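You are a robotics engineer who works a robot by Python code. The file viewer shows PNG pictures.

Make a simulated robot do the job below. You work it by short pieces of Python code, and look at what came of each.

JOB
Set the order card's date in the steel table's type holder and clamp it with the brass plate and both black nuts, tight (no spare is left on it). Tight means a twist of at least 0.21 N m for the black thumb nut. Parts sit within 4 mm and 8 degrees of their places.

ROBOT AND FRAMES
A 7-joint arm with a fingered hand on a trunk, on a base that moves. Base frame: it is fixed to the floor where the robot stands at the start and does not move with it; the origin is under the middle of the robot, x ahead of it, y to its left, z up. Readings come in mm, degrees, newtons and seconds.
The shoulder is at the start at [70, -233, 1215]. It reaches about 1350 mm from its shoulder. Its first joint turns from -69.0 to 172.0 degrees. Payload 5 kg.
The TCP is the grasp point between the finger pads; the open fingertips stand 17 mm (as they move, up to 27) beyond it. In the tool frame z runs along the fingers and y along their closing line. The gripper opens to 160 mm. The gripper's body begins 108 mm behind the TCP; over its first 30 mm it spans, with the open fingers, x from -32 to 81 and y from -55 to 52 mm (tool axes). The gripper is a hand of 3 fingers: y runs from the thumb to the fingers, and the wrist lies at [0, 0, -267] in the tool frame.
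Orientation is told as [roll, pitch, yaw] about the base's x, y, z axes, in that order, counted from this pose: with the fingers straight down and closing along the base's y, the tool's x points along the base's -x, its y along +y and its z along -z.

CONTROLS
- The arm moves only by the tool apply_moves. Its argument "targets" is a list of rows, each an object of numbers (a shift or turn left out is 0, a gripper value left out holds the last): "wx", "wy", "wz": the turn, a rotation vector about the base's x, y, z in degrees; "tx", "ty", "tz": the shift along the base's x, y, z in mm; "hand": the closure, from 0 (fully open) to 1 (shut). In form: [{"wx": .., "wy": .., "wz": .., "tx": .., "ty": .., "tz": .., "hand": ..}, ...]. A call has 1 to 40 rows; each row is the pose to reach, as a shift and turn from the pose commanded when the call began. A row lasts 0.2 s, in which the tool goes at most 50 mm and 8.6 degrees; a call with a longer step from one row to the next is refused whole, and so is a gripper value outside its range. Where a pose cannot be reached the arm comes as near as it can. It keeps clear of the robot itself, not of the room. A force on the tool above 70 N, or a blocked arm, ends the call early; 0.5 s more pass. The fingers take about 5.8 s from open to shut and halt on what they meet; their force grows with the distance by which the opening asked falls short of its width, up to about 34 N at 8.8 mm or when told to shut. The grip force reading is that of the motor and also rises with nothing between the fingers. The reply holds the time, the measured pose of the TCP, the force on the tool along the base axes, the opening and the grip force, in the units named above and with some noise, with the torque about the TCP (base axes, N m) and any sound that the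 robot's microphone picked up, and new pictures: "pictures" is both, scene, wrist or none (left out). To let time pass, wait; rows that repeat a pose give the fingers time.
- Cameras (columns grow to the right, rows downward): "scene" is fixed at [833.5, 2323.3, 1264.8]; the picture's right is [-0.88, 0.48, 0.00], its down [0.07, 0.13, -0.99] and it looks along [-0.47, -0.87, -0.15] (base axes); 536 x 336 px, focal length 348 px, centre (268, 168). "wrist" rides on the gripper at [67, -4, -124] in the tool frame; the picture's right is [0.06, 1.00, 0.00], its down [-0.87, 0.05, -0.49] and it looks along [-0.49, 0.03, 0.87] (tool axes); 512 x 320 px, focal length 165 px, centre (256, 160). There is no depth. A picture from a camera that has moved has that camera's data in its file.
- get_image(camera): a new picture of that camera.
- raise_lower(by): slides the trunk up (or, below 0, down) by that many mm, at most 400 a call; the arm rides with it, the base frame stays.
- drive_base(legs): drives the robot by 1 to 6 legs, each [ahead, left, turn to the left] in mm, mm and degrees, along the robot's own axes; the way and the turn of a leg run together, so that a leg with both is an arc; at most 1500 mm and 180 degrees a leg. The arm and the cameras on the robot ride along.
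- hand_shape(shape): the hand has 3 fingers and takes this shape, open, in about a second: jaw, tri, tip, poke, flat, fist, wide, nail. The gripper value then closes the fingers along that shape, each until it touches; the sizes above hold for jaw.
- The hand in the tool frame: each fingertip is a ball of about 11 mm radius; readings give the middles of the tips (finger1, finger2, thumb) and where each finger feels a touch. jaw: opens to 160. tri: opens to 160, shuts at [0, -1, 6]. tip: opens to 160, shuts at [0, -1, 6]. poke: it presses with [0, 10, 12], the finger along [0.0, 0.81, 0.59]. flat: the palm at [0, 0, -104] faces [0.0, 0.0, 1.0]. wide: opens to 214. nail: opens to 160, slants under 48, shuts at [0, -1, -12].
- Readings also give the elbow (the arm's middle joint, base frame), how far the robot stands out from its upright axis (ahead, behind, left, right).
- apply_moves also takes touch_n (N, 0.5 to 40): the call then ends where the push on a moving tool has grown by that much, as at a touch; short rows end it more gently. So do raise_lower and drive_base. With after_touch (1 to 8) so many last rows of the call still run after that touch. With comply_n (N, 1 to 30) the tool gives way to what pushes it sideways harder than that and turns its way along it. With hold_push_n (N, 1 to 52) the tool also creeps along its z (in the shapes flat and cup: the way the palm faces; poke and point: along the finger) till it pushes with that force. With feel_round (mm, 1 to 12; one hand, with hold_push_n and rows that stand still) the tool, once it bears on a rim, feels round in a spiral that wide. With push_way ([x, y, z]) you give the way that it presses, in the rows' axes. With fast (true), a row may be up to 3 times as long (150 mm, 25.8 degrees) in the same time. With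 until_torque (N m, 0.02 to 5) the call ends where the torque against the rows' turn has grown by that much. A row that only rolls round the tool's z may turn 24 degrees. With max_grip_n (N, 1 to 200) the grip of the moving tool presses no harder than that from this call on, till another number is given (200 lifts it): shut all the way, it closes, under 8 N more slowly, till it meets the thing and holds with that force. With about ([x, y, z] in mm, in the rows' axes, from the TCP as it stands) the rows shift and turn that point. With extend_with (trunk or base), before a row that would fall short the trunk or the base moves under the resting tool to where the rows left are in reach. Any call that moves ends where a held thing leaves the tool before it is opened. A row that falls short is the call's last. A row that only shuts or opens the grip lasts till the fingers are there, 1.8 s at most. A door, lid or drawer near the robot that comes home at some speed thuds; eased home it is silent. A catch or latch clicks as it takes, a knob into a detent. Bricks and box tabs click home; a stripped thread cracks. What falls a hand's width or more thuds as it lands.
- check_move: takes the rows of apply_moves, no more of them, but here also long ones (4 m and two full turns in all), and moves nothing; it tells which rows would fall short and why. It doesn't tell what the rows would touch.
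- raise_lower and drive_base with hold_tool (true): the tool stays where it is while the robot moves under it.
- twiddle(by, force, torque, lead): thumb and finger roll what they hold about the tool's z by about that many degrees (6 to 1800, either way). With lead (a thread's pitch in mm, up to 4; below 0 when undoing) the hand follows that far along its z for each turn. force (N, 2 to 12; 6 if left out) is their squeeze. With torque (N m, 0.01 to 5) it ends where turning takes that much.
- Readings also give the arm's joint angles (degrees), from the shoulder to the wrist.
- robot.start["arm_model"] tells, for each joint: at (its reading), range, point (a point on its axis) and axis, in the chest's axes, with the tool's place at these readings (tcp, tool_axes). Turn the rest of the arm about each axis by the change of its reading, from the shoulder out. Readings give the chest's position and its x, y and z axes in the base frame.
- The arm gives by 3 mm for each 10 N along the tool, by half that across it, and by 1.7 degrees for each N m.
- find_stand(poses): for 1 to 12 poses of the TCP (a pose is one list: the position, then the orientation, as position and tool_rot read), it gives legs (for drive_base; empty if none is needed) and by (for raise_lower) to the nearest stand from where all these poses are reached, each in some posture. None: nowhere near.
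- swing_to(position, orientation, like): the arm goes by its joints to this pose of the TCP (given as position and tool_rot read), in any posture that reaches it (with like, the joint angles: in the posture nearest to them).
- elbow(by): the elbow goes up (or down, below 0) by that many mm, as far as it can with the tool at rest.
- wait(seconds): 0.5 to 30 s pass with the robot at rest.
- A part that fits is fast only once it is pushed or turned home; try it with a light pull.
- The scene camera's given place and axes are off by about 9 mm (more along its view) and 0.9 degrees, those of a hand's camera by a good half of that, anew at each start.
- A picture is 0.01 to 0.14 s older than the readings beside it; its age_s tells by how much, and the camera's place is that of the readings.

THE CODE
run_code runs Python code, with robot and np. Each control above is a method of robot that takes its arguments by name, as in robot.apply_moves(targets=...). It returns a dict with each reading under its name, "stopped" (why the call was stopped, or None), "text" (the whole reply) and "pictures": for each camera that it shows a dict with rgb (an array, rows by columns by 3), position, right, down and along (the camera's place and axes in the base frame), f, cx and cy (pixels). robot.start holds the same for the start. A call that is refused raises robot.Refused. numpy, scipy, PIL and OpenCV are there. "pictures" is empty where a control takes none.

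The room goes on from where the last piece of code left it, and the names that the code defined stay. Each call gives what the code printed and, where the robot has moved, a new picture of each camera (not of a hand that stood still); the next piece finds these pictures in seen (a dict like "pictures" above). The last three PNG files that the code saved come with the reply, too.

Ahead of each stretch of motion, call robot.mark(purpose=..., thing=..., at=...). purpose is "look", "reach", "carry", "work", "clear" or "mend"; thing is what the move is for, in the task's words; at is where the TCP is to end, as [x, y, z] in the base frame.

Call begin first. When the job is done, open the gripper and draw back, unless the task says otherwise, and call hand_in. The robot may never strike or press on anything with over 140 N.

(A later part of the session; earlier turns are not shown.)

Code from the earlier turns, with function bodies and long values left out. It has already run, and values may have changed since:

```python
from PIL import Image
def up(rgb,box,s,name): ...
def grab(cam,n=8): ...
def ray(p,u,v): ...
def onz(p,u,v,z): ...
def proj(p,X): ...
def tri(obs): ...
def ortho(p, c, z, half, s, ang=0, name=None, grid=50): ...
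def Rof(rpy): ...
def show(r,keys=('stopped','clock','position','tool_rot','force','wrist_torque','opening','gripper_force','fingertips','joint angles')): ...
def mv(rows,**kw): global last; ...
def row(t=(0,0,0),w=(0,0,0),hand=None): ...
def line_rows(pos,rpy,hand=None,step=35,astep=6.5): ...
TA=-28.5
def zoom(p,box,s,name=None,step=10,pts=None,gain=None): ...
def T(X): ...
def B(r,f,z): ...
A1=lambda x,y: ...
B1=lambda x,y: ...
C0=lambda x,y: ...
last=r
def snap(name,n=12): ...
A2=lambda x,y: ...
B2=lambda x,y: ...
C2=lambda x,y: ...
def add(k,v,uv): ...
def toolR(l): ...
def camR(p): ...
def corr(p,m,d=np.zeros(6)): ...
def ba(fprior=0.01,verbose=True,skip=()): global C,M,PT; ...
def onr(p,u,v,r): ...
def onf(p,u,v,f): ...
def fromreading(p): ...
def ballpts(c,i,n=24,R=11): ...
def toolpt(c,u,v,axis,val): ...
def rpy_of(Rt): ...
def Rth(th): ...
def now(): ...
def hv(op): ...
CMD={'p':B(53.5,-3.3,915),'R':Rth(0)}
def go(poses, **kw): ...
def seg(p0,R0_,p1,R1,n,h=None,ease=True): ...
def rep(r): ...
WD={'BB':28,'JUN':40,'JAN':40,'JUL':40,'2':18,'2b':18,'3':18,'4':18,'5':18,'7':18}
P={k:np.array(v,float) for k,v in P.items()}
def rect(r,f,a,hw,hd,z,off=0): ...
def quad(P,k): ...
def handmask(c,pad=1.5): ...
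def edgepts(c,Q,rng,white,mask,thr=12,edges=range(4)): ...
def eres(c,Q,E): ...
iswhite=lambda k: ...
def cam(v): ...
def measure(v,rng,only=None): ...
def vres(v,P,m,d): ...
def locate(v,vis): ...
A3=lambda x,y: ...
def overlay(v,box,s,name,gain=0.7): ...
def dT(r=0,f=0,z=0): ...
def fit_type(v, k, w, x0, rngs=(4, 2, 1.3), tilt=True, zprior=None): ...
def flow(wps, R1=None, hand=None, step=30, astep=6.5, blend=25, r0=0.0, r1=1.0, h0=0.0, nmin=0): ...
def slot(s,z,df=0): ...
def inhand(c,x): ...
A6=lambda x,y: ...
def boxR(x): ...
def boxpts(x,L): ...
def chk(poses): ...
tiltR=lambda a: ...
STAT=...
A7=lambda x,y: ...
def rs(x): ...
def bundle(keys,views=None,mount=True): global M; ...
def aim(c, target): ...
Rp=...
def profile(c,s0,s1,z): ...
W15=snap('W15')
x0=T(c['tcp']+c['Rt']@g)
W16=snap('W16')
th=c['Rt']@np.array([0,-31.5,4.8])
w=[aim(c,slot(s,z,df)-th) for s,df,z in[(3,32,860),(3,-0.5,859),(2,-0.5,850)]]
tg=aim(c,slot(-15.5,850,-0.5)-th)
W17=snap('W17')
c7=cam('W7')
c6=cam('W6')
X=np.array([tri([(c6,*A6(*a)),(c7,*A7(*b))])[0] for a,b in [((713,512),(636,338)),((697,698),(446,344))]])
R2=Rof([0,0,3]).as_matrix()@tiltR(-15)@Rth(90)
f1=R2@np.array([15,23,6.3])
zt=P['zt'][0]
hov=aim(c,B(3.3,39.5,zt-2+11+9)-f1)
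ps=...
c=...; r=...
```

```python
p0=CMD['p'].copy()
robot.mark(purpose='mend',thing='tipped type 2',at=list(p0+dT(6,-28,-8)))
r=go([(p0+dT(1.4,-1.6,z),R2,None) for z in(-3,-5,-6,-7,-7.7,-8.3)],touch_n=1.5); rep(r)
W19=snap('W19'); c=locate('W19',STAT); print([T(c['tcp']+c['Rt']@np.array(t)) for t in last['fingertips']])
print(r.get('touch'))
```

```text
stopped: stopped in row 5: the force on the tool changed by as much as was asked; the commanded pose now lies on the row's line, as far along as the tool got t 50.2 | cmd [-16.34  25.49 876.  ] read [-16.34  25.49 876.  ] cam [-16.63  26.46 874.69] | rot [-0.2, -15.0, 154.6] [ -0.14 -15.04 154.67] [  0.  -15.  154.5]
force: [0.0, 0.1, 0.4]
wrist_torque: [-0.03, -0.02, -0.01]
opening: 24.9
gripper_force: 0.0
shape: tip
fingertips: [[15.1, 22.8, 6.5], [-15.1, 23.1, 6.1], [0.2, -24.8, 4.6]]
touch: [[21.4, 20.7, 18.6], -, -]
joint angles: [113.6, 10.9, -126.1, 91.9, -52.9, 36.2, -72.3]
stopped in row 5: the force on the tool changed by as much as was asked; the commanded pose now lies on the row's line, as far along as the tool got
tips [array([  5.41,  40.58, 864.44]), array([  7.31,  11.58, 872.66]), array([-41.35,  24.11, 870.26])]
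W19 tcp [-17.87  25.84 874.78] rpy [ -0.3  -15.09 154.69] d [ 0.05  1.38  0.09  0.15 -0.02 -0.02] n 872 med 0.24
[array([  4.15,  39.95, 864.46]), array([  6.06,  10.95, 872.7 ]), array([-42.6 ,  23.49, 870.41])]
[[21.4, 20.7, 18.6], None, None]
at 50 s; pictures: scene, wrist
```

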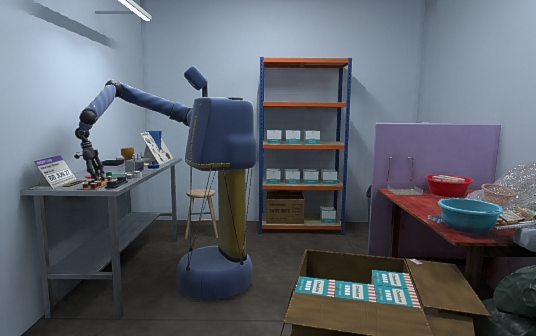

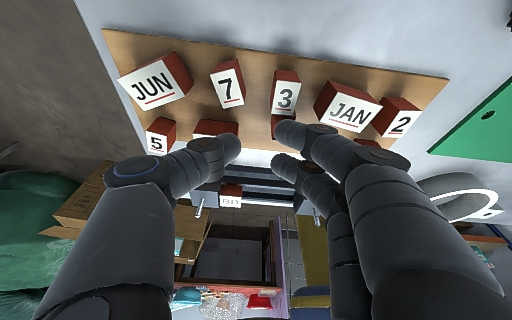

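```python
p0=CMD['p']+dT(0,0,-0.7)
r=go([(p0,R2,None)]+seg(p0,R2,p0+dT(5,-27,0),R2,8),touch_n=6); rep(r)
W20=snap('W20'); c=locate('W20',STAT)
ortho(c,B(0,30,0),zt-2,(60,50),10,TA,'b.png',grid=5)
```

```text
stopped: None t 52.4 | cmd [-11.34  -1.51 875.3 ] read [-12.11  -3.27 875.8 ] cam [-13.57  -1.03 874.16] | rot [-0.2, -15.0, 154.6] [ -0.36 -15.03 154.73] [  0.  -15.  154.5]
force: [0.5, -0.2, 0.3]
wrist_torque: [-0.03, 0.02, -0.01]
opening: 24.9
gripper_force: 0.0
shape: tip
fingertips: [[15.1, 22.8, 6.5], [-15.1, 23.1, 6.1], [0.2, -24.8, 4.6]]
joint angles: [113.6, 11.6, -124.5, 95.5, -52.8, 34.1, -69.5]
tips [array([  8.43,  13.09, 863.83]), array([ 10.37, -15.91, 872.05]), array([-38.31,  -3.39, 869.81])]
W20 tcp [-13.22  -2.24 874.51] rpy [ -0.34 -15.05 154.71] d [-1.23  0.26  0.35 -0.01  0.02 -0.01] n 1124 med 0.22
at 52 s; pictures: scene, wrist, b.png
```

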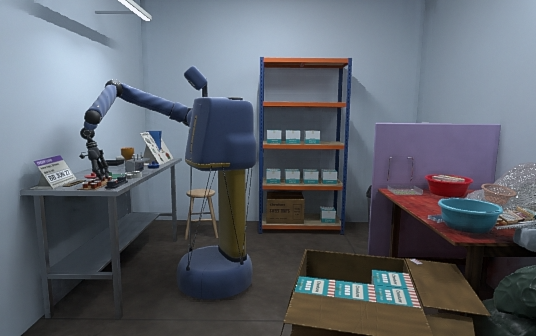

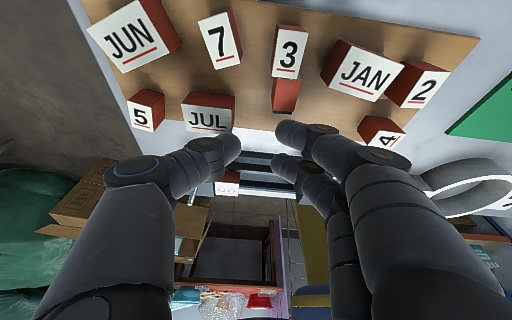

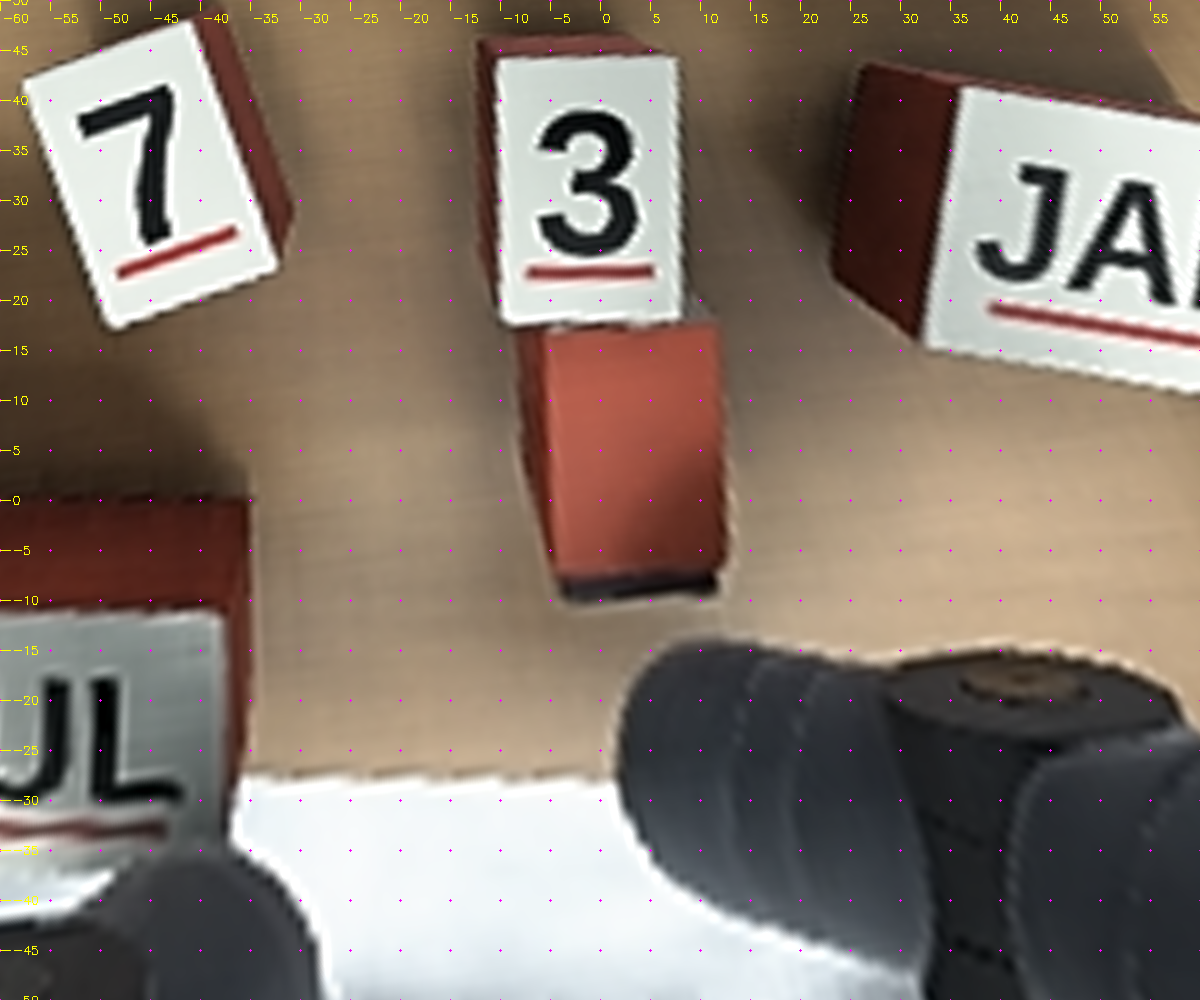

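```python
R2s=Rof([0,0,3]).as_matrix()@tiltR(-15)@Rth(90-22)
mid=np.array([7.6,-0.3,5.4])
tg=aim(c,B(3.7,31,842.3)-R2s@mid); hov=tg+[0,0,29]
robot.mark(purpose='mend',thing='tipped type 2',at=list(tg))
r=go(flow([CMD['p']+dT(4,2,4),hov],R2s,step=15,blend=5)); rep(r)
W21=snap('W21'); c=locate('W21',STAT); print([T(c['tcp']+c['Rt']@np.array(t)) for t in last['fingertips']])
tg=CMD['p']+B(3.7,31,842.0)-(c['tcp']+c['Rt']@mid)
r=go(flow([tg],step=12)); rep(r)
W22=snap('W22'); c=locate('W22',STAT); print([T(c['tcp']+c['Rt']@np.array(t)) for t in last['fingertips']])
zoom(W22,(160,70,350,200),7,'a.png',gain=0.6)
```

```text
stopped: None t 53.9 | cmd [  3.3   26.08 879.16] read [  1.53  26.09 877.6 ] cam [  2.38  25.63 877.22] | rot [5.8, -14.4, 131.7] [  5.93 -14.29 131.73] [  5.73 -13.88 131.8 ]
force: [-0.2, 0.2, 0.0]
wrist_torque: [0.0, 0.0, -0.03]
opening: 24.9
gripper_force: 0.1
shape: tip
fingertips: [[15.1, 22.8, 6.5], [-15.1, 23.1, 6.1], [0.2, -24.8, 4.6]]
joint angles: [111.8, 14.1, -122.4, 93.4, -57.7, 34.1, -52.3]
tips [array([ 28.95,  30.55, 869.51]), array([ 19.33,   3.02, 877.38]), array([-20.92,  32.34, 870.26])]
W21 tcp [  1.96  26.38 877.55] rpy [  5.87 -14.34 131.7 ] d [ 0.85  0.01  0.32  0.07 -0.01 -0.04] n 935 med 0.24
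[array([ 28.54,  31.27, 869.8 ]), array([ 18.9 ,   3.75, 877.7 ]), array([-21.34,  33.1 , 870.61])]
stopped: None t 55.2 | cmd [  2.76  25.12 850.73] read [  0.85  25.04 850.1 ] cam [  1.61  25.51 849.19] | rot [5.9, -14.2, 131.8] [  5.85 -14.29 131.79] [  5.73 -13.88 131.8 ]
force: [-0.5, -0.3, 0.5]
wrist_torque: [-0.02, -0.02, 0.0]
opening: 24.9
gripper_force: 0.1
shape: tip
fingertips: [[15.1, 22.8, 6.5], [-15.1, 23.1, 6.1], [0.2, -24.8, 4.6]]
joint angles: [109.8, 13.6, -122.9, 92.8, -56.9, 32.4, -52.5]
tips [array([ 28.18,  30.46, 841.45]), array([ 18.59,   2.92, 849.32]), array([-21.7 ,  32.21, 842.26])]
W22 tcp [  0.05  25.16 849.1 ] rpy [  5.86 -14.27 131.84] d [ 0.43  1.54 -0.09 -0.02  0.    0.05] n 899 med 0.28
[array([ 26.62,  30.12, 841.37]), array([ 17.05,   2.57, 849.23]), array([-23.26,  31.83, 842.16])]
at 55 s; pictures: scene, wrist, a.png
```

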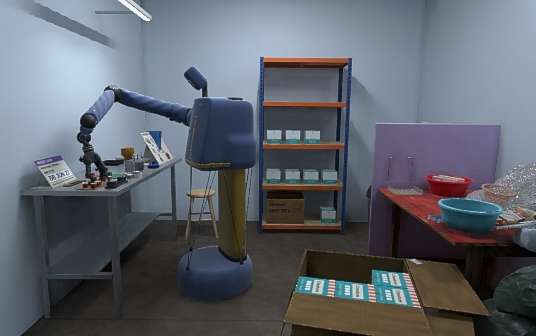

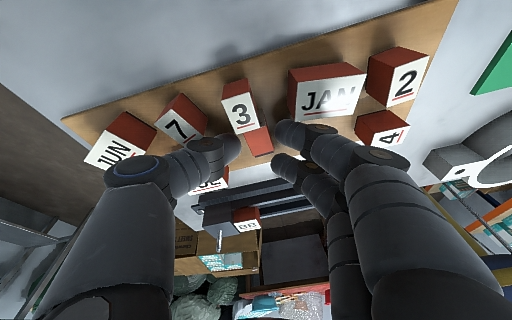

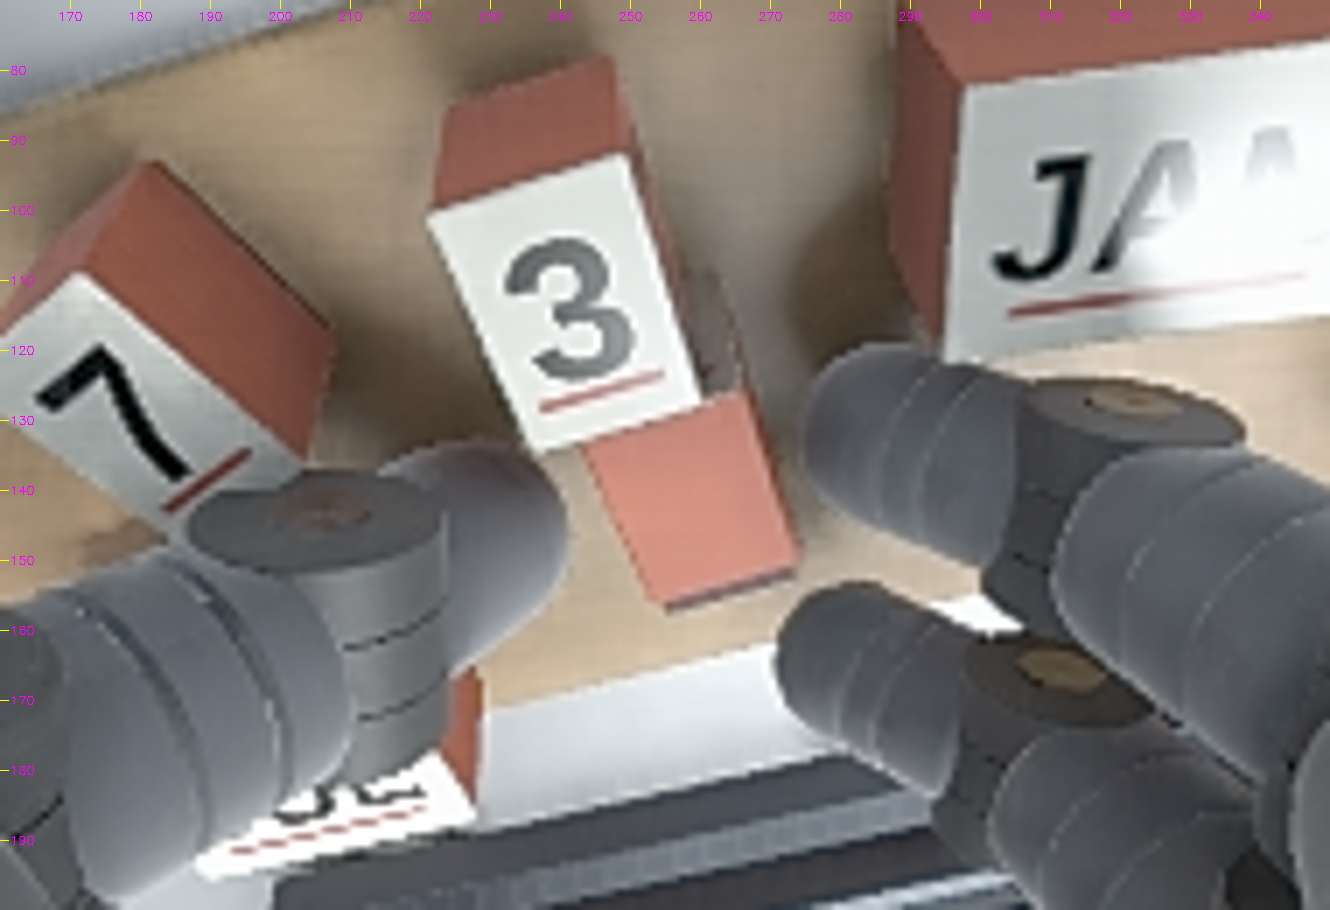

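```python
p0=CMD['p']+dT(1.2,0.5,0)
robot.mark(purpose='mend',thing='tipped type 2',at=list(p0+dT(8,-26,0)))
r=go([(p0,R2s,None),(p0,R2s,hv(6))],max_grip_n=3); rep(r)
W23=snap('W23')
r=go(seg(p0,R2s,p0+dT(8,-26,0.3),R2s,5)); rep(r)
W24=snap('W24'); c=locate('W24',STAT); print([T(c['tcp']+c['Rt']@np.array(t)) for t in last['fingertips']])
Image.fromarray(np.hstack([zoom(w,(210,90,310,190),8,gain=0.6) for w in(W23,W24)])).save('a.png')
ortho(c,B(10,10,0),zt-2,(40,40),12,TA,'b.png',grid=5)
```

```text
stopped: None t 56.5 | cmd [  3.96  25.62 850.73] read [  1.84  25.12 849.9 ] cam [  2.54  25.88 849.61] | rot [5.8, -14.2, 131.8] [  5.84 -14.3  131.8 ] [  5.73 -13.88 131.8 ]
force: [1.1, 0.3, -0.9]
wrist_torque: [0.02, 0.01, 0.02]
opening: 8.8
gripper_force: 3.4
shape: tip
fingertips: [[15.3, 18.4, 7.6], [-15.1, 13.1, 5.5], [0.4, -15.4, 5.3]]
touch: [[11.3, 10.8, 6.7], -, [3.8, -6.0, 5.2]]
joint angles: [110.2, 13.7, -123.5, 93.3, -56.1, 32.5, -52.2]
tips [array([ 25.02,  32.09, 840.32]), array([ 10.06,   6.56, 849.33]), array([-11.82,  29.64, 842.88])]
stopped: None t 58.0 | cmd [ 11.96  -0.38 851.03] read [ 10.45  -0.81 850.4 ] cam [ 10.75  -0.16 849.67] | rot [5.9, -14.2, 131.8] [  5.84 -14.21 131.71] [  5.73 -13.88 131.8 ]
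force: [-0.5, -0.9, -0.3]
wrist_torque: [0.02, 0.03, 0.03]
opening: 8.7
gripper_force: 3.3
shape: tip
fingertips: [[15.0, 17.3, 6.8], [-15.1, 13.1, 5.5], [0.0, -16.1, 5.2]]
touch: [[11.3, 9.2, 7.2], -, [4.5, -6.8, 5.1]]
joint angles: [110.2, 14.5, -122.1, 97.0, -56.2, 30.6, -49.5]
tips [array([ 32.1 ,   6.31, 841.14]), array([ 18.24, -19.49, 849.37]), array([ -4.39,   3.51, 843.07])]
W24 tcp [ 10.33  -0.71 849.46] rpy [  5.79 -14.14 131.82] d [-0.28  0.63 -0.21 -0.02 -0.09  0.1 ] n 1051 med 0.26
[array([ 31.67,   5.81, 840.93]), array([ 17.85, -20.02, 849.13]), array([ -4.82,   2.95, 842.87])]
at 58 s; pictures: scene, wrist, a.png, b.png
```

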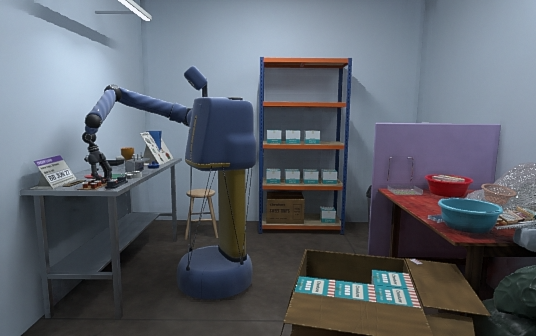

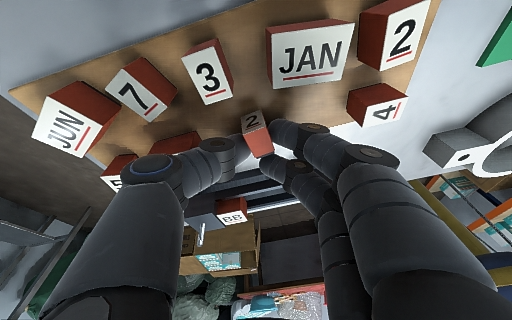

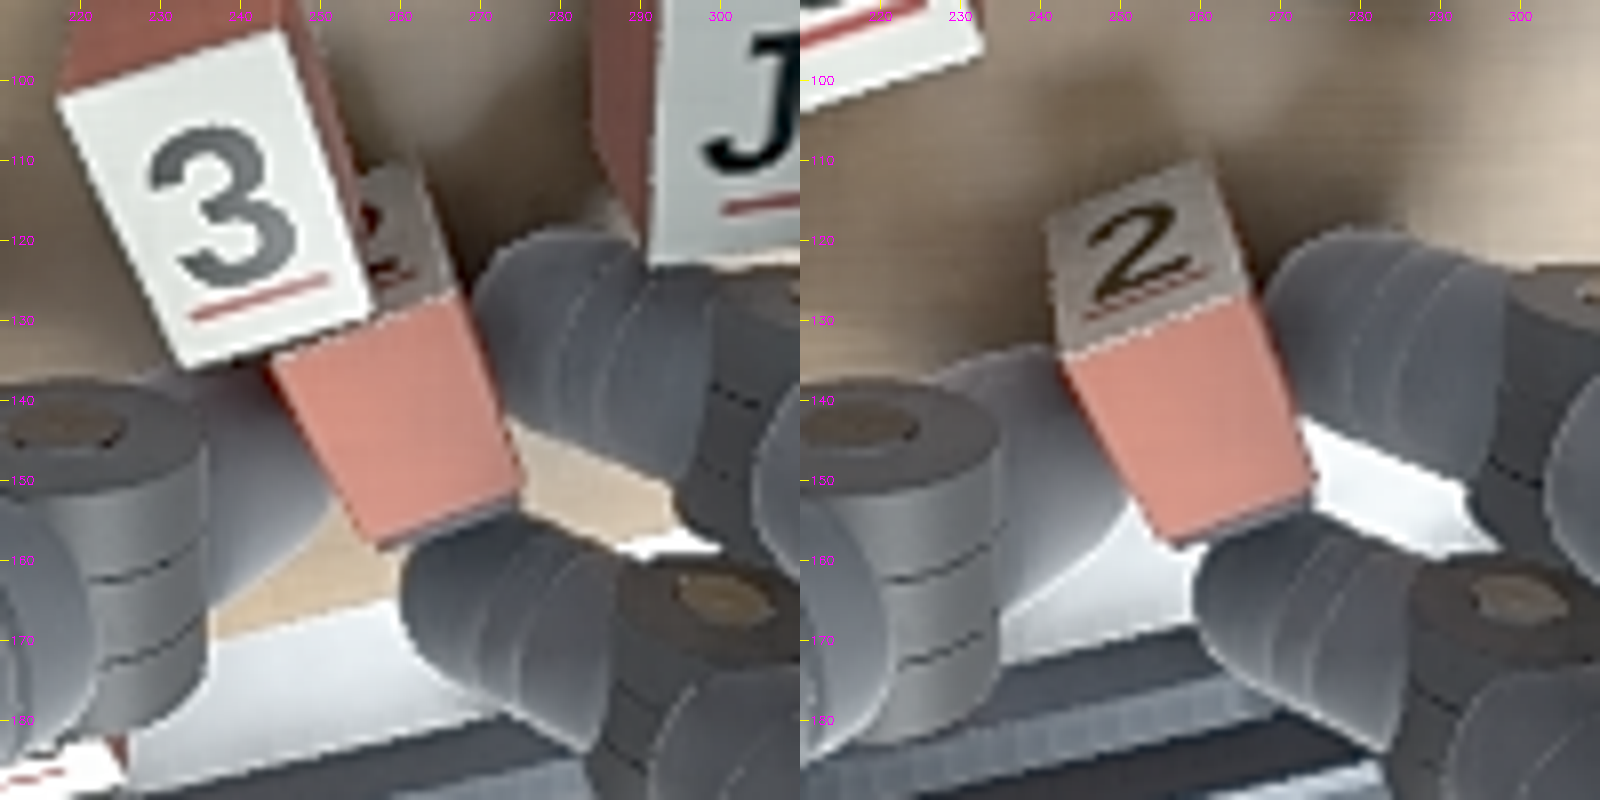

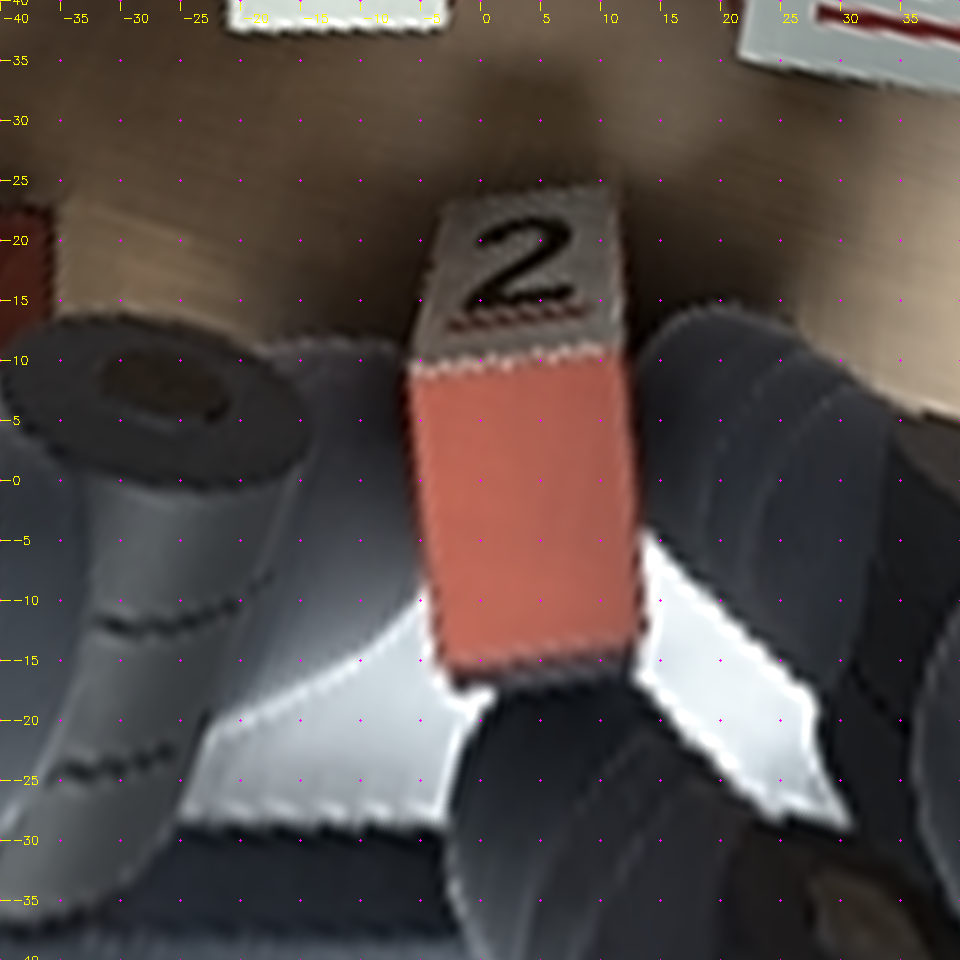

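```python
R2v=Rof([0,0,5]).as_matrix()@tiltR(-13)@Rth(90); mid=np.array([0,-0.3,5.8])
tg=aim(c,B(13.4,7.8,843)-R2v@mid)
robot.mark(purpose='mend',thing='tipped type 2',at=list(tg))
p0=CMD['p']+dT(0,0,-0.3)
r=go([(p0,R2s,None),(p0,R2s,hv(27))]+seg(p0,R2s,tg,R2v,5)); rep(r)
W25=snap('W25'); c=locate('W25',STAT); print([T(c['tcp']+c['Rt']@np.array(t)) for t in last['fingertips']],T(c['tcp']+c['Rt']@mid))
ortho(c,B(10,10,0),zt-2,(40,40),12,TA,'b.png',grid=5)
```

```text
stopped: None t 60.5 | cmd [ 15.21   9.46 850.22] read [ 13.62   8.87 849.2 ] cam [ 14.9   10.9  849.99] | rot [-0.1, -13.3, 156.5] [  0.01 -13.28 156.33] [  0.  -13.  156.5]
force: [-0.5, -0.4, -0.4]
wrist_torque: [0.0, 0.02, -0.01]
opening: 26.9
gripper_force: 0.1
shape: tip
fingertips: [[15.6, 23.7, 6.0], [-15.3, 24.1, 6.3], [-0.2, -25.9, 4.6]]
joint angles: [113.2, 13.0, -126.6, 97.7, -52.2, 30.8, -71.7]
tips [array([ 37.35,  26.65, 840.57]), array([ 40.29,  -3.35, 847.37]), array([-10.8 ,   7.47, 845.55])]
W25 tcp [ 14.11   9.72 848.95] rpy [ -0.1  -13.29 156.39] d [-0.66  1.25 -1.04  0.1  -0.03  0.04] n 1097 med 0.25
[array([ 36.54,  25.48, 839.48]), array([ 39.51,  -4.52, 846.29]), array([-11.6 ,   6.27, 844.56])] [ 13.92   8.36 843.3 ]
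at 61 s; pictures: scene, wrist, b.png
```

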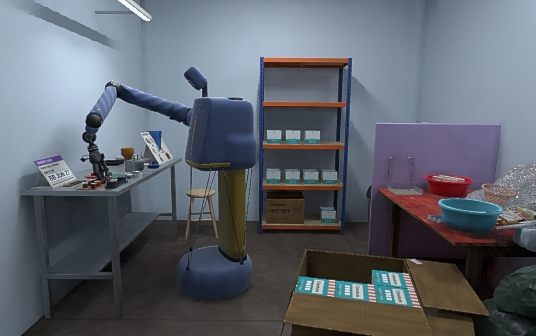

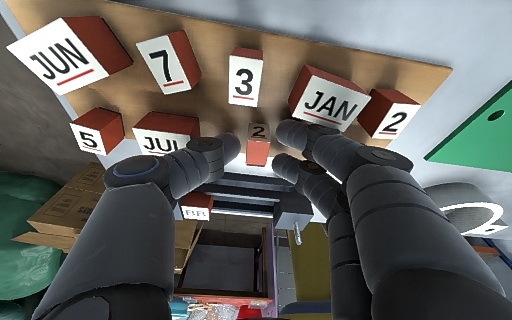

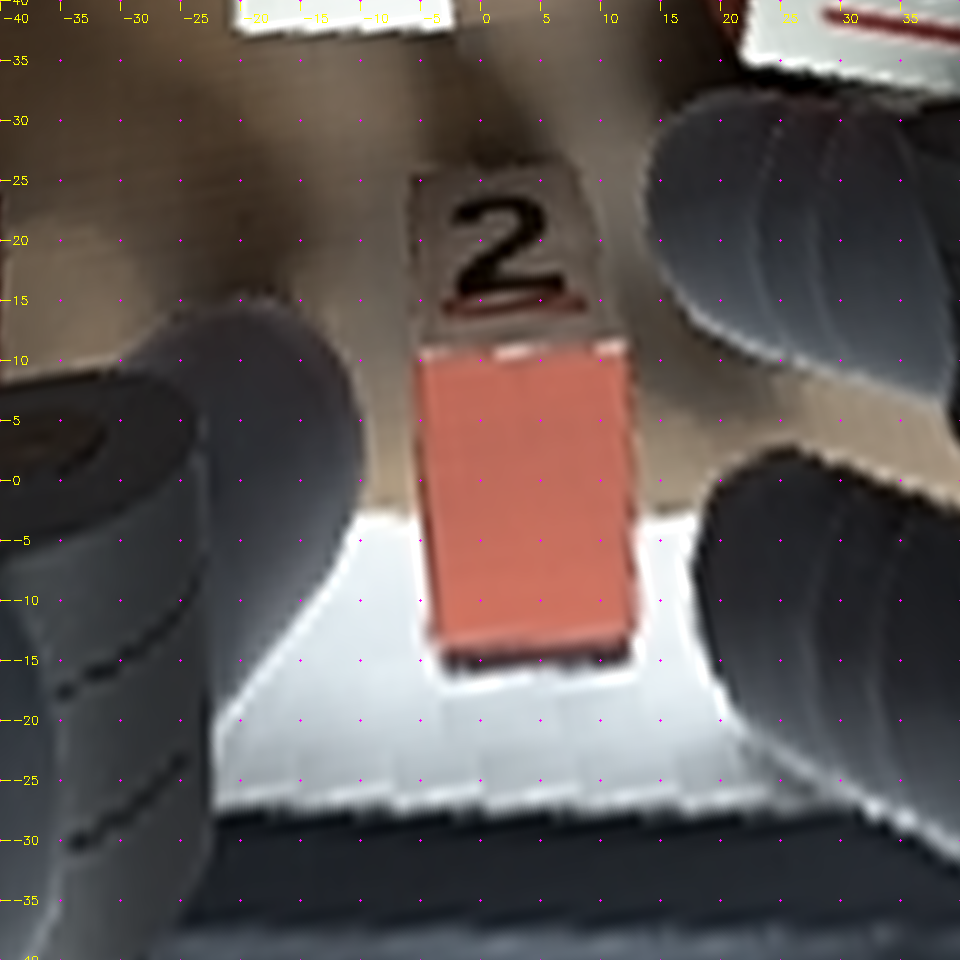

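```python
p0=CMD['p'].copy()
r=go([(p0+[0,0,0.5],R2v,hv(8))],max_grip_n=6); rep(r)
W26=snap('W26'); c=locate('W26',STAT)
pv=B(13.8+15.5*0.07,8.7-15.5,zt-28+1); piv=c['Rt'].T@(pv-c['tcp']); print(piv)
if all(t is not None for t in r.get('touch',[None])):
    Re=tiltR(50)@Rth(90)
    tg=B(10,16,0)-Re@piv; tg[2]=zt-28+0.3-(Re@np.array([-21.6,16,17.5]))[2]
    print('tcp',T(tg),'pivot',T(tg+Re@piv))
    ps=flow([CMD['p']+dT(0,0,10),tg+[0,0,7],tg],Re,astep=6,blend=6,r0=0.15,r1=0.9)
    if chk(ps):
        robot.mark(purpose='mend',thing='tipped type 2',at=list(tg))
        r=go(ps); rep(r)
        W27=snap('W27'); c=locate('W27',STAT); print('pivot',T(c['tcp']+c['Rt']@piv),'nail',T(c['tcp']+c['Rt']@[-21.6,16,17.5]))
        Image.fromarray(np.hstack([zoom(w,(220,110,300,200),9,gain=0.7) for w in(W26,W27)])).save('a.png')
```

```text
stopped: None t 61.7 | cmd [ 15.21   9.46 850.72] read [ 13.62   8.65 849.2 ] cam [ 14.89  10.73 849.97] | rot [-0.1, -13.3, 156.4] [  0.02 -13.26 156.25] [  0.  -13.  156.5]
force: [0.3, 0.3, 0.2]
wrist_torque: [-0.01, 0.02, 0.05]
opening: 15.1
gripper_force: 5.9
shape: tip
fingertips: [[14.9, 17.2, 6.4], [-15.8, 17.8, 5.7], [-0.4, -19.0, 4.7]]
touch: [[13.8, 8.5, 5.7], [-13.4, 9.2, 5.0], [1.3, -8.8, 5.5]]
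joint angles: [113.2, 13.0, -126.5, 97.7, -52.2, 30.7, -71.6]
tips [array([ 30.95,  25.14, 840.32]), array([ 34.01,  -4.42, 848.05]), array([ -3.93,   7.69, 845.48])]
W26 tcp [ 14.05   9.46 849.04] rpy [ -0.07 -13.3  156.3 ] d [-0.71  1.34 -0.93  0.1  -0.    0.03] n 1109 med 0.25
[-10.64  -0.49  25.75]
tcp [ 10.49   3.11 853.52] pivot [ 10.    16.   828.82]
every row is in reach
fingertips at the last pose, as now bent (base frame): [[723.0, 19.0, 860.0], [705.0, 28.0, 838.0], [730.0, 56.0, 850.0]]
stopped: None t 65.3 | cmd [ 10.49   3.11 853.52] read [  8.46   2.66 853.6 ] cam [  8.66   2.33 853.92] | rot [0.2, 49.7, 151.6] [  0.17  49.68 151.57] [ -0.   50.  151.5]
force: [0.3, -0.6, 3.9]
wrist_torque: [-0.06, 0.02, 0.02]
opening: 14.7
gripper_force: 5.9
shape: tip
fingertips: [[14.5, 15.9, 6.1], [-15.8, 17.8, 5.7], [-0.4, -19.0, 4.7]]
touch: [[14.0, 7.5, 5.3], [-18.5, 12.9, 13.3], [0.8, -9.3, 5.5]]
joint angles: [119.2, -17.5, -135.0, 114.3, -76.0, -15.7, -24.2]
tips [array([ 24.56,  16.35, 861.06]), array([ 26.49,  -3.56, 838.22]), array([-10.33,   5.68, 850.54])]
W27 tcp [  8.49   2.56 854.08] rpy [  0.25  49.7  151.66] d [ 0.28  0.04  0.16 -0.05  0.    0.04] n 750 med 0.25
pivot [  8.08  15.32 829.32] nail [ 24.57   1.93 826.33]
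at 65 s; pictures: scene, wrist, a.png
```

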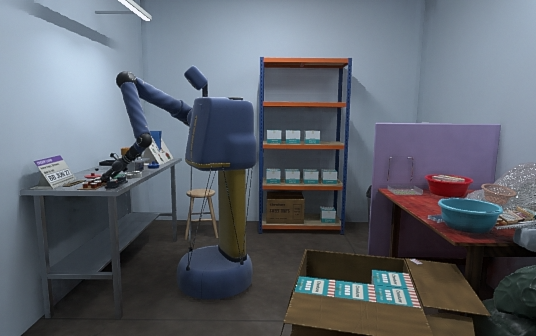

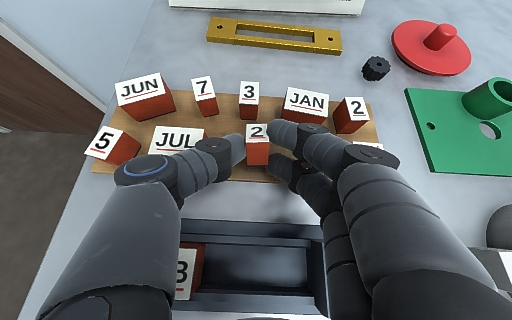

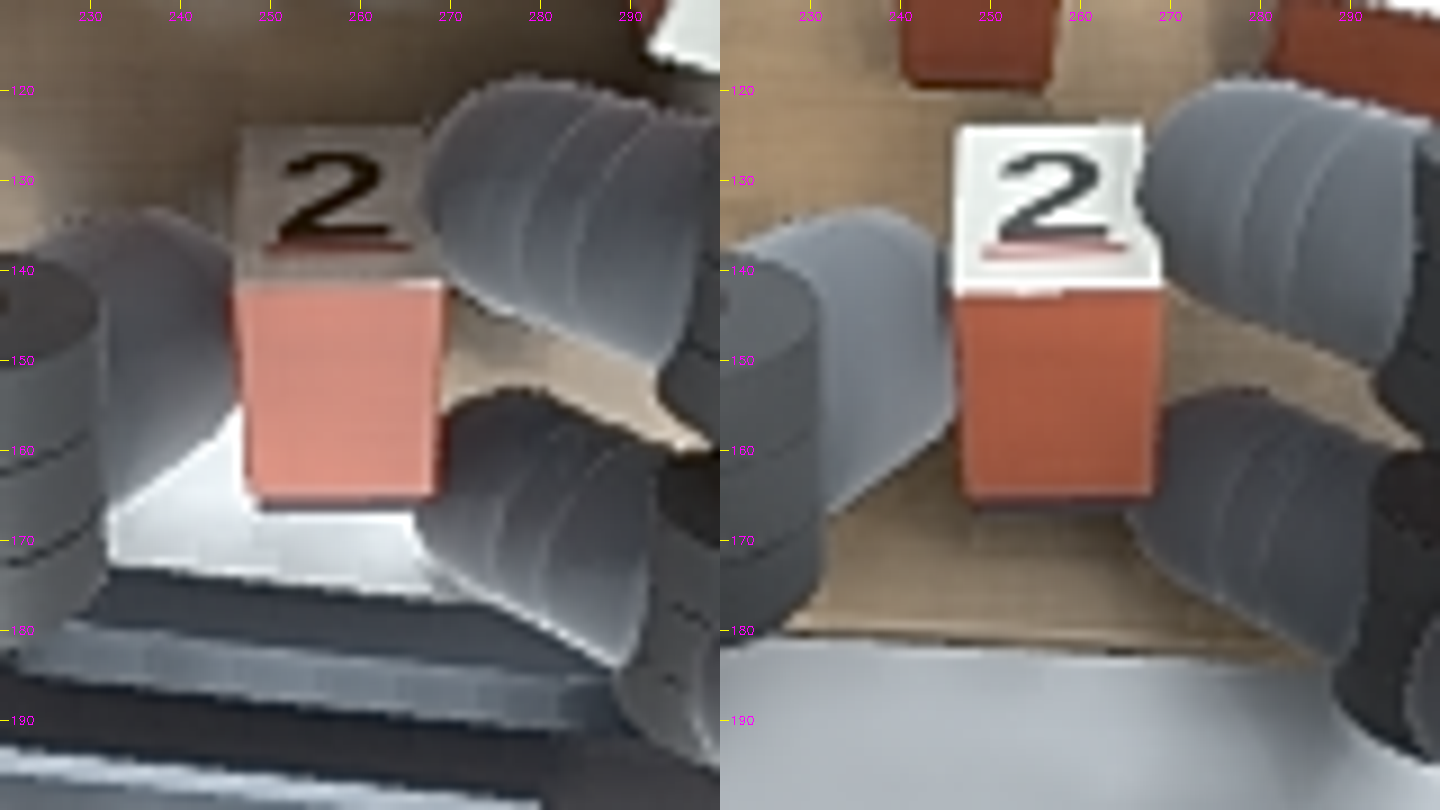

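```python
p0=CMD['p']+[0,0,1.3]
r=go([(p0,Re,None),(p0,Re,hv(31))]); rep(r)
W28=snap('W28'); c=locate('W28',STAT)
zoom(W28,(200,90,320,200),9,'a.png',gain=0.7)
x,Q=fit_type('W28','2',18,(8,2,0,zt),rngs=(6,3,2,1.3),zprior=0.1,tilt=False); x2u=x.copy()
```

```text
stopped: None t 66.9 | cmd [ 10.49   3.11 854.82] read [  8.46   2.43 853.8 ] cam [  8.65   2.11 854.05] | rot [0.2, 49.7, 151.6] [  0.21  49.6  151.58] [ -0.   50.  151.5]
force: [-0.9, -0.3, 1.1]
wrist_torque: [-0.03, 0.01, -0.01]
opening: 31.9
gripper_force: 0.1
shape: tip
fingertips: [[15.2, 25.9, 6.6], [-14.6, 29.7, 6.1], [-0.2, -27.1, 4.9]]
touch: [-, [-20.4, 28.8, 18.7], -]
joint angles: [119.2, -17.4, -134.9, 114.3, -76.0, -15.6, -24.2]
tips [array([ 34.55,  16.95, 861.41]), array([ 38.38,  -2.75, 839.05]), array([-18.44,   5.75, 850.66])]
W28 tcp [  8.36   2.36 854.19] rpy [  0.28  49.63 151.68] d [ 0.36  0.14  0.14 -0.05 -0.    0.05] n 730 med 0.25
2 r,f,ang,z,tilt_r,tilt_f [  7.65  -0.67   3.24 853.39   0.     0.  ] sd [0.05 0.06 0.32 0.1  0.01 0.01] n [20 27 18 27]
at 67 s; pictures: scene, wrist, a.png
```

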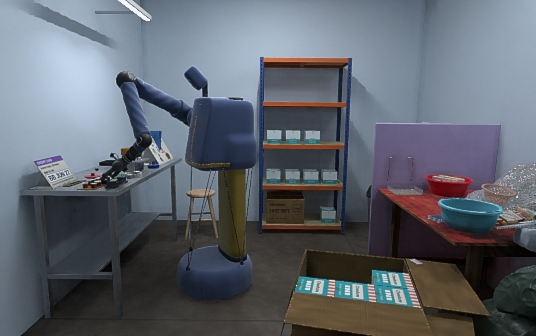

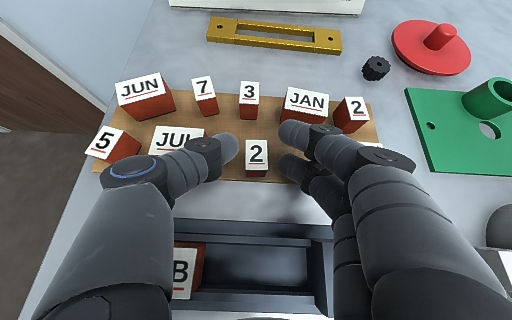

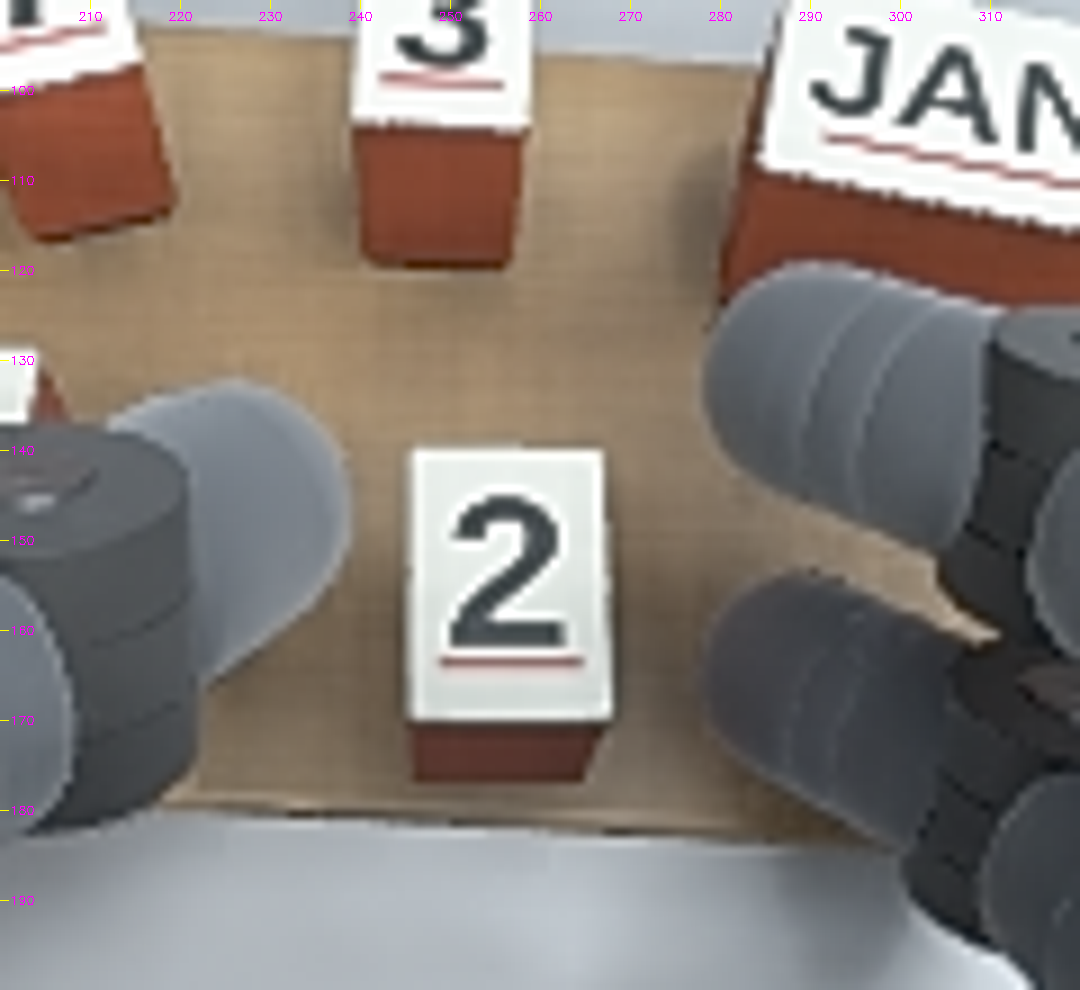

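```python
def clear(tcp,Rt,sep,keys):
    out={}
    for nm,t,sl,R in(('f1',[15,sep/2-0.8,6.3],35,10.7),('f2',[-15,sep/2-0.8,6.3],35,10.7),('th',[0,-sep/2-0.8,4.7],-25,11.7)):
        X=T(tcp+(np.array(t)+np.outer(np.linspace(0,28,29),[0,np.sin(np.radians(sl)),-np.cos(np.radians(sl))]))@Rt.T)
        for k in keys:
            r_,f_,a=P[k]; a=np.radians(a); d=X-[r_,f_,zt-14]
            l=np.stack([d[:,0]*np.cos(a)+d[:,1]*np.sin(a),-d[:,0]*np.sin(a)+d[:,1]*np.cos(a),d[:,2]],1)
            dist=np.linalg.norm(np.clip(np.abs(l)-[WD[k]/2,13,14],0,None),axis=1).min()-R
            if dist<6: out[nm+'-'+k]=round(float(dist),1)
    return out
def loc(k,dx,dy,z):
    r_,f_,a=P[k]; a=np.radians(a); return B(r_+dx*np.cos(a)-dy*np.sin(a),f_+dx*np.sin(a)+dy*np.cos(a),z)
Rz=lambda a:Rof([0,0,a]).as_matrix()
for tl in(0,-3):
    Rg=Rz(P['7'][2])@tiltR(tl)@Rth(0)
    for dy in(1,2,3): print(tl,dy,clear(loc('7',0,dy,851),Rg,53.5,['7','JUL','3']))
    Rj=Rz(P['JUN'][2])@tiltR(tl)@Rth(0)
    for dx,dy in((0,1),(2.5,1)): print(' JUN',tl,dx,dy,clear(loc('JUN',dx,dy,851),Rj,53.5,['JUN','JUL','5']))
Rg=Rz(P['7'][2])@tiltR(-3)@Rth(0)
hov=loc('7',0,2,876)
p0=CMD['p'].copy(); p1=p0+[0,0,38]
ps=seg(p0,Re,p1,Re,4)+seg(p1,Re,hov+[0,0,5],Rg,15)+[(hov,Rg,None)]
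if chk(ps):
    robot.mark(purpose='reach',thing='type 7',at=list(loc('7',0,2,851)))
    r=go(ps); rep(r)
    W29=snap('W29'); c=locate('W29',STAT)
    print([T(c['tcp']+c['Rt']@np.array(t)) for t in last['fingertips']])
```

```text
0 1 {'f1-7': 2.7, 'f1-3': 1.8, 'f2-7': 2.7, 'f2-JUL': -3.3, 'th-7': 3.8}
0 2 {'f1-7': 1.8, 'f1-3': 1.8, 'f2-7': 1.8, 'f2-JUL': -2.6, 'th-7': 4.8}
0 3 {'f1-7': 0.9, 'f1-3': 1.8, 'f2-7': 0.9, 'f2-JUL': -1.8, 'th-7': 5.8}
 JUN 0 0 1 {'f1-JUN': 1.2, 'f1-JUL': 2.7, 'f2-JUN': 1.3, 'f2-5': -2.3, 'th-JUN': 3.9}
 JUN 0 2.5 1 {'f1-JUN': 1.3, 'f1-JUL': 3.6, 'f2-JUN': 1.3, 'f2-5': -0.6, 'th-JUN': 3.8}
-3 1 {'f1-7': 2.9, 'f1-3': 1.8, 'f2-7': 2.9, 'f2-JUL': -2.1, 'th-7': 3.6}
-3 2 {'f1-7': 2.0, 'f1-3': 1.8, 'f2-7': 2.0, 'f2-JUL': -1.3, 'th-7': 4.6}
-3 3 {'f1-7': 1.2, 'f1-3': 1.8, 'f2-7': 1.2, 'f2-JUL': -0.5, 'th-7': 5.6}
 JUN -3 0 1 {'f1-JUN': 1.5, 'f1-JUL': 4.0, 'f2-JUN': 1.5, 'f2-5': -1.2, 'th-JUN': 3.6}
 JUN -3 2.5 1 {'f1-JUN': 1.5, 'f1-JUL': 5.0, 'f2-JUN': 1.5, 'f2-5': 0.3, 'th-JUN': 3.6}
every row is in reach
fingertips at the last pose, as now bent (base frame): [[771.0, 50.0, 871.0], [772.0, 80.0, 871.0], [825.0, 56.0, 869.0]]
stopped: None t 71.2 | cmd [-45.34  64.89 876.  ] read [-48.48  64.14 875.2 ] cam [-46.93  64.2  875.19] | rot [2.8, -0.2, 81.1] [ 2.91 -0.19 81.13] [ 3.    0.   81.06]
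force: [0.0, 0.2, -0.3]
wrist_torque: [-0.01, 0.0, 0.02]
opening: 30.0
gripper_force: 0.1
shape: tip
fingertips: [[15.2, 25.9, 6.6], [-15.8, 26.3, 7.2], [-0.2, -27.1, 4.9]]
joint angles: [108.7, 9.8, -117.0, 88.1, -66.9, 21.7, -3.2]
tips [array([-23.82,  44.63, 869.86]), array([-52.88,  33.81, 869.38]), array([-56.15,  89.39, 868.92])]
W29 tcp [-47.75  64.25 874.85] rpy [ 2.85 -0.15 81.12] d [ 0.43  0.7  -0.33 -0.05 -0.05 -0.02] n 645 med 0.18
[array([-24.65,  44.67, 869.51]), array([-53.71,  33.86, 869.01]), array([-56.96,  89.44, 868.61])]
at 71 s; pictures: scene, wrist
```

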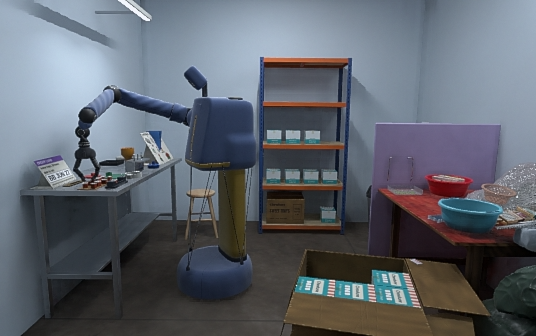

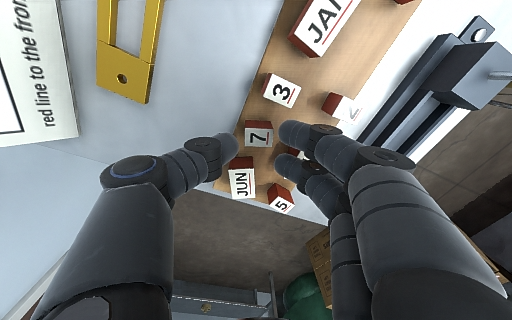

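```python
w=[aim(c,loc('7',0,2,868)),aim(c,loc('7',0,2,861)),aim(c,loc('7',0,2.5,855)),aim(c,loc('7',0,3.8,851))]
robot.mark(purpose='reach',thing='type 7',at=list(w[-1]))
r=go([(p,Rg,None) for p in w],max_grip_n=1); rep(r)
W30=snap('W30'); c=locate('W30',STAT); print(clear(c['tcp'],c['Rt'],53.2,['7','JUL','3']),T(loc('7',0,3.8,851)))
p1=aim(c,loc('7',0,2.5,851))
r=go([(CMD['p'],Rg,hv(25)),(p1,Rg,hv(13)),(p1,Rg,hv(13))],max_grip_n=6); rep(r)
STAT=['JUN','JAN','JUL','2b','3','4','5','board','pL','pR']
W31=snap('W31'); c=locate('W31',STAT)
x0=T(c['tcp']+c['Rt']@[0,0,-2.5])
x,Q=fit_type('W31','7',18,(x0[0],x0[1],19.6,zt),zprior=0.2,tilt=False); g,gR=inhand(c,x); print(g)
Image.fromarray(np.hstack([zoom(w,(220,110,300,200),9,gain=0.7) for w in(W30,W31)])).save('a.png')
```

```text
stopped: None t 72.5 | cmd [-43.52  67.22 852.15] read [-44.32  66.97 851.8 ] cam [-43.5   67.29 852.35] | rot [2.9, -0.2, 81.1] [ 2.94 -0.24 81.2 ] [ 3.    0.   81.06]
force: [0.4, 0.7, 2.1]
wrist_torque: [0.01, 0.08, 0.0]
opening: 29.7
gripper_force: 0.0
shape: tip
fingertips: [[15.2, 25.9, 6.6], [-15.4, 25.1, 6.2], [-0.2, -27.1, 4.9]]
touch: [-, [-18.4, 45.2, 0.9], -]
joint angles: [107.6, 9.7, -118.3, 88.0, -65.3, 20.8, -3.3]
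tips [array([-20.38,  47.73, 847.03]), array([-49.46,  38.19, 847.51]), array([-52.75,  92.45, 846.07])]
W30 tcp [-44.83  67.47 852.26] rpy [ 2.85 -0.16 81.22] d [ 0.8   1.08 -0.09 -0.1  -0.08  0.02] n 619 med 0.19
{'f1-7': 0.8, 'f1-3': 0.4, 'f2-7': -0.7, 'f2-JUL': 1.6} [-45.94  66.58 851.  ]
stopped: None t 73.8 | cmd [-44.2   65.11 850.88] read [-45.06  63.72 851.6 ] cam [-44.29  65.13 851.65] | rot [2.9, -0.3, 81.1] [ 2.84 -0.17 81.12] [ 3.    0.   81.06]
force: [-0.4, -0.4, 1.6]
wrist_torque: [0.07, 0.05, -0.01]
opening: 22.8
gripper_force: 4.0
shape: tip
fingertips: [[15.2, 21.0, 6.1], [-14.8, 21.2, 5.2], [-0.5, -22.1, 4.0]]
touch: [[6.5, 15.3, 5.5], [-16.8, 43.8, 0.2], [-0.6, -11.9, 5.3]]
joint angles: [107.5, 9.7, -118.2, 88.1, -65.3, 20.6, -3.1]
tips [array([-22.84,  50.19, 846.56]), array([-51.05,  39.97, 847.55]), array([-52.12,  85.56, 846.56])]
W31 tcp [-45.37  65.07 850.62] rpy [ 2.9  -0.26 81.19] d [ 0.46  0.98 -1.03  0.1   0.04  0.07] n 560 med 0.17
7 r,f,ang,z,tilt_r,tilt_f [-45.52  63.24  13.4  853.23   0.    -0.  ] sd [0.13 0.14 0.37 0.28 0.01 0.01] n [ 5 30  3 24]
[-0.77  1.81 -2.52]
at 74 s; pictures: scene, wrist, a.png
```

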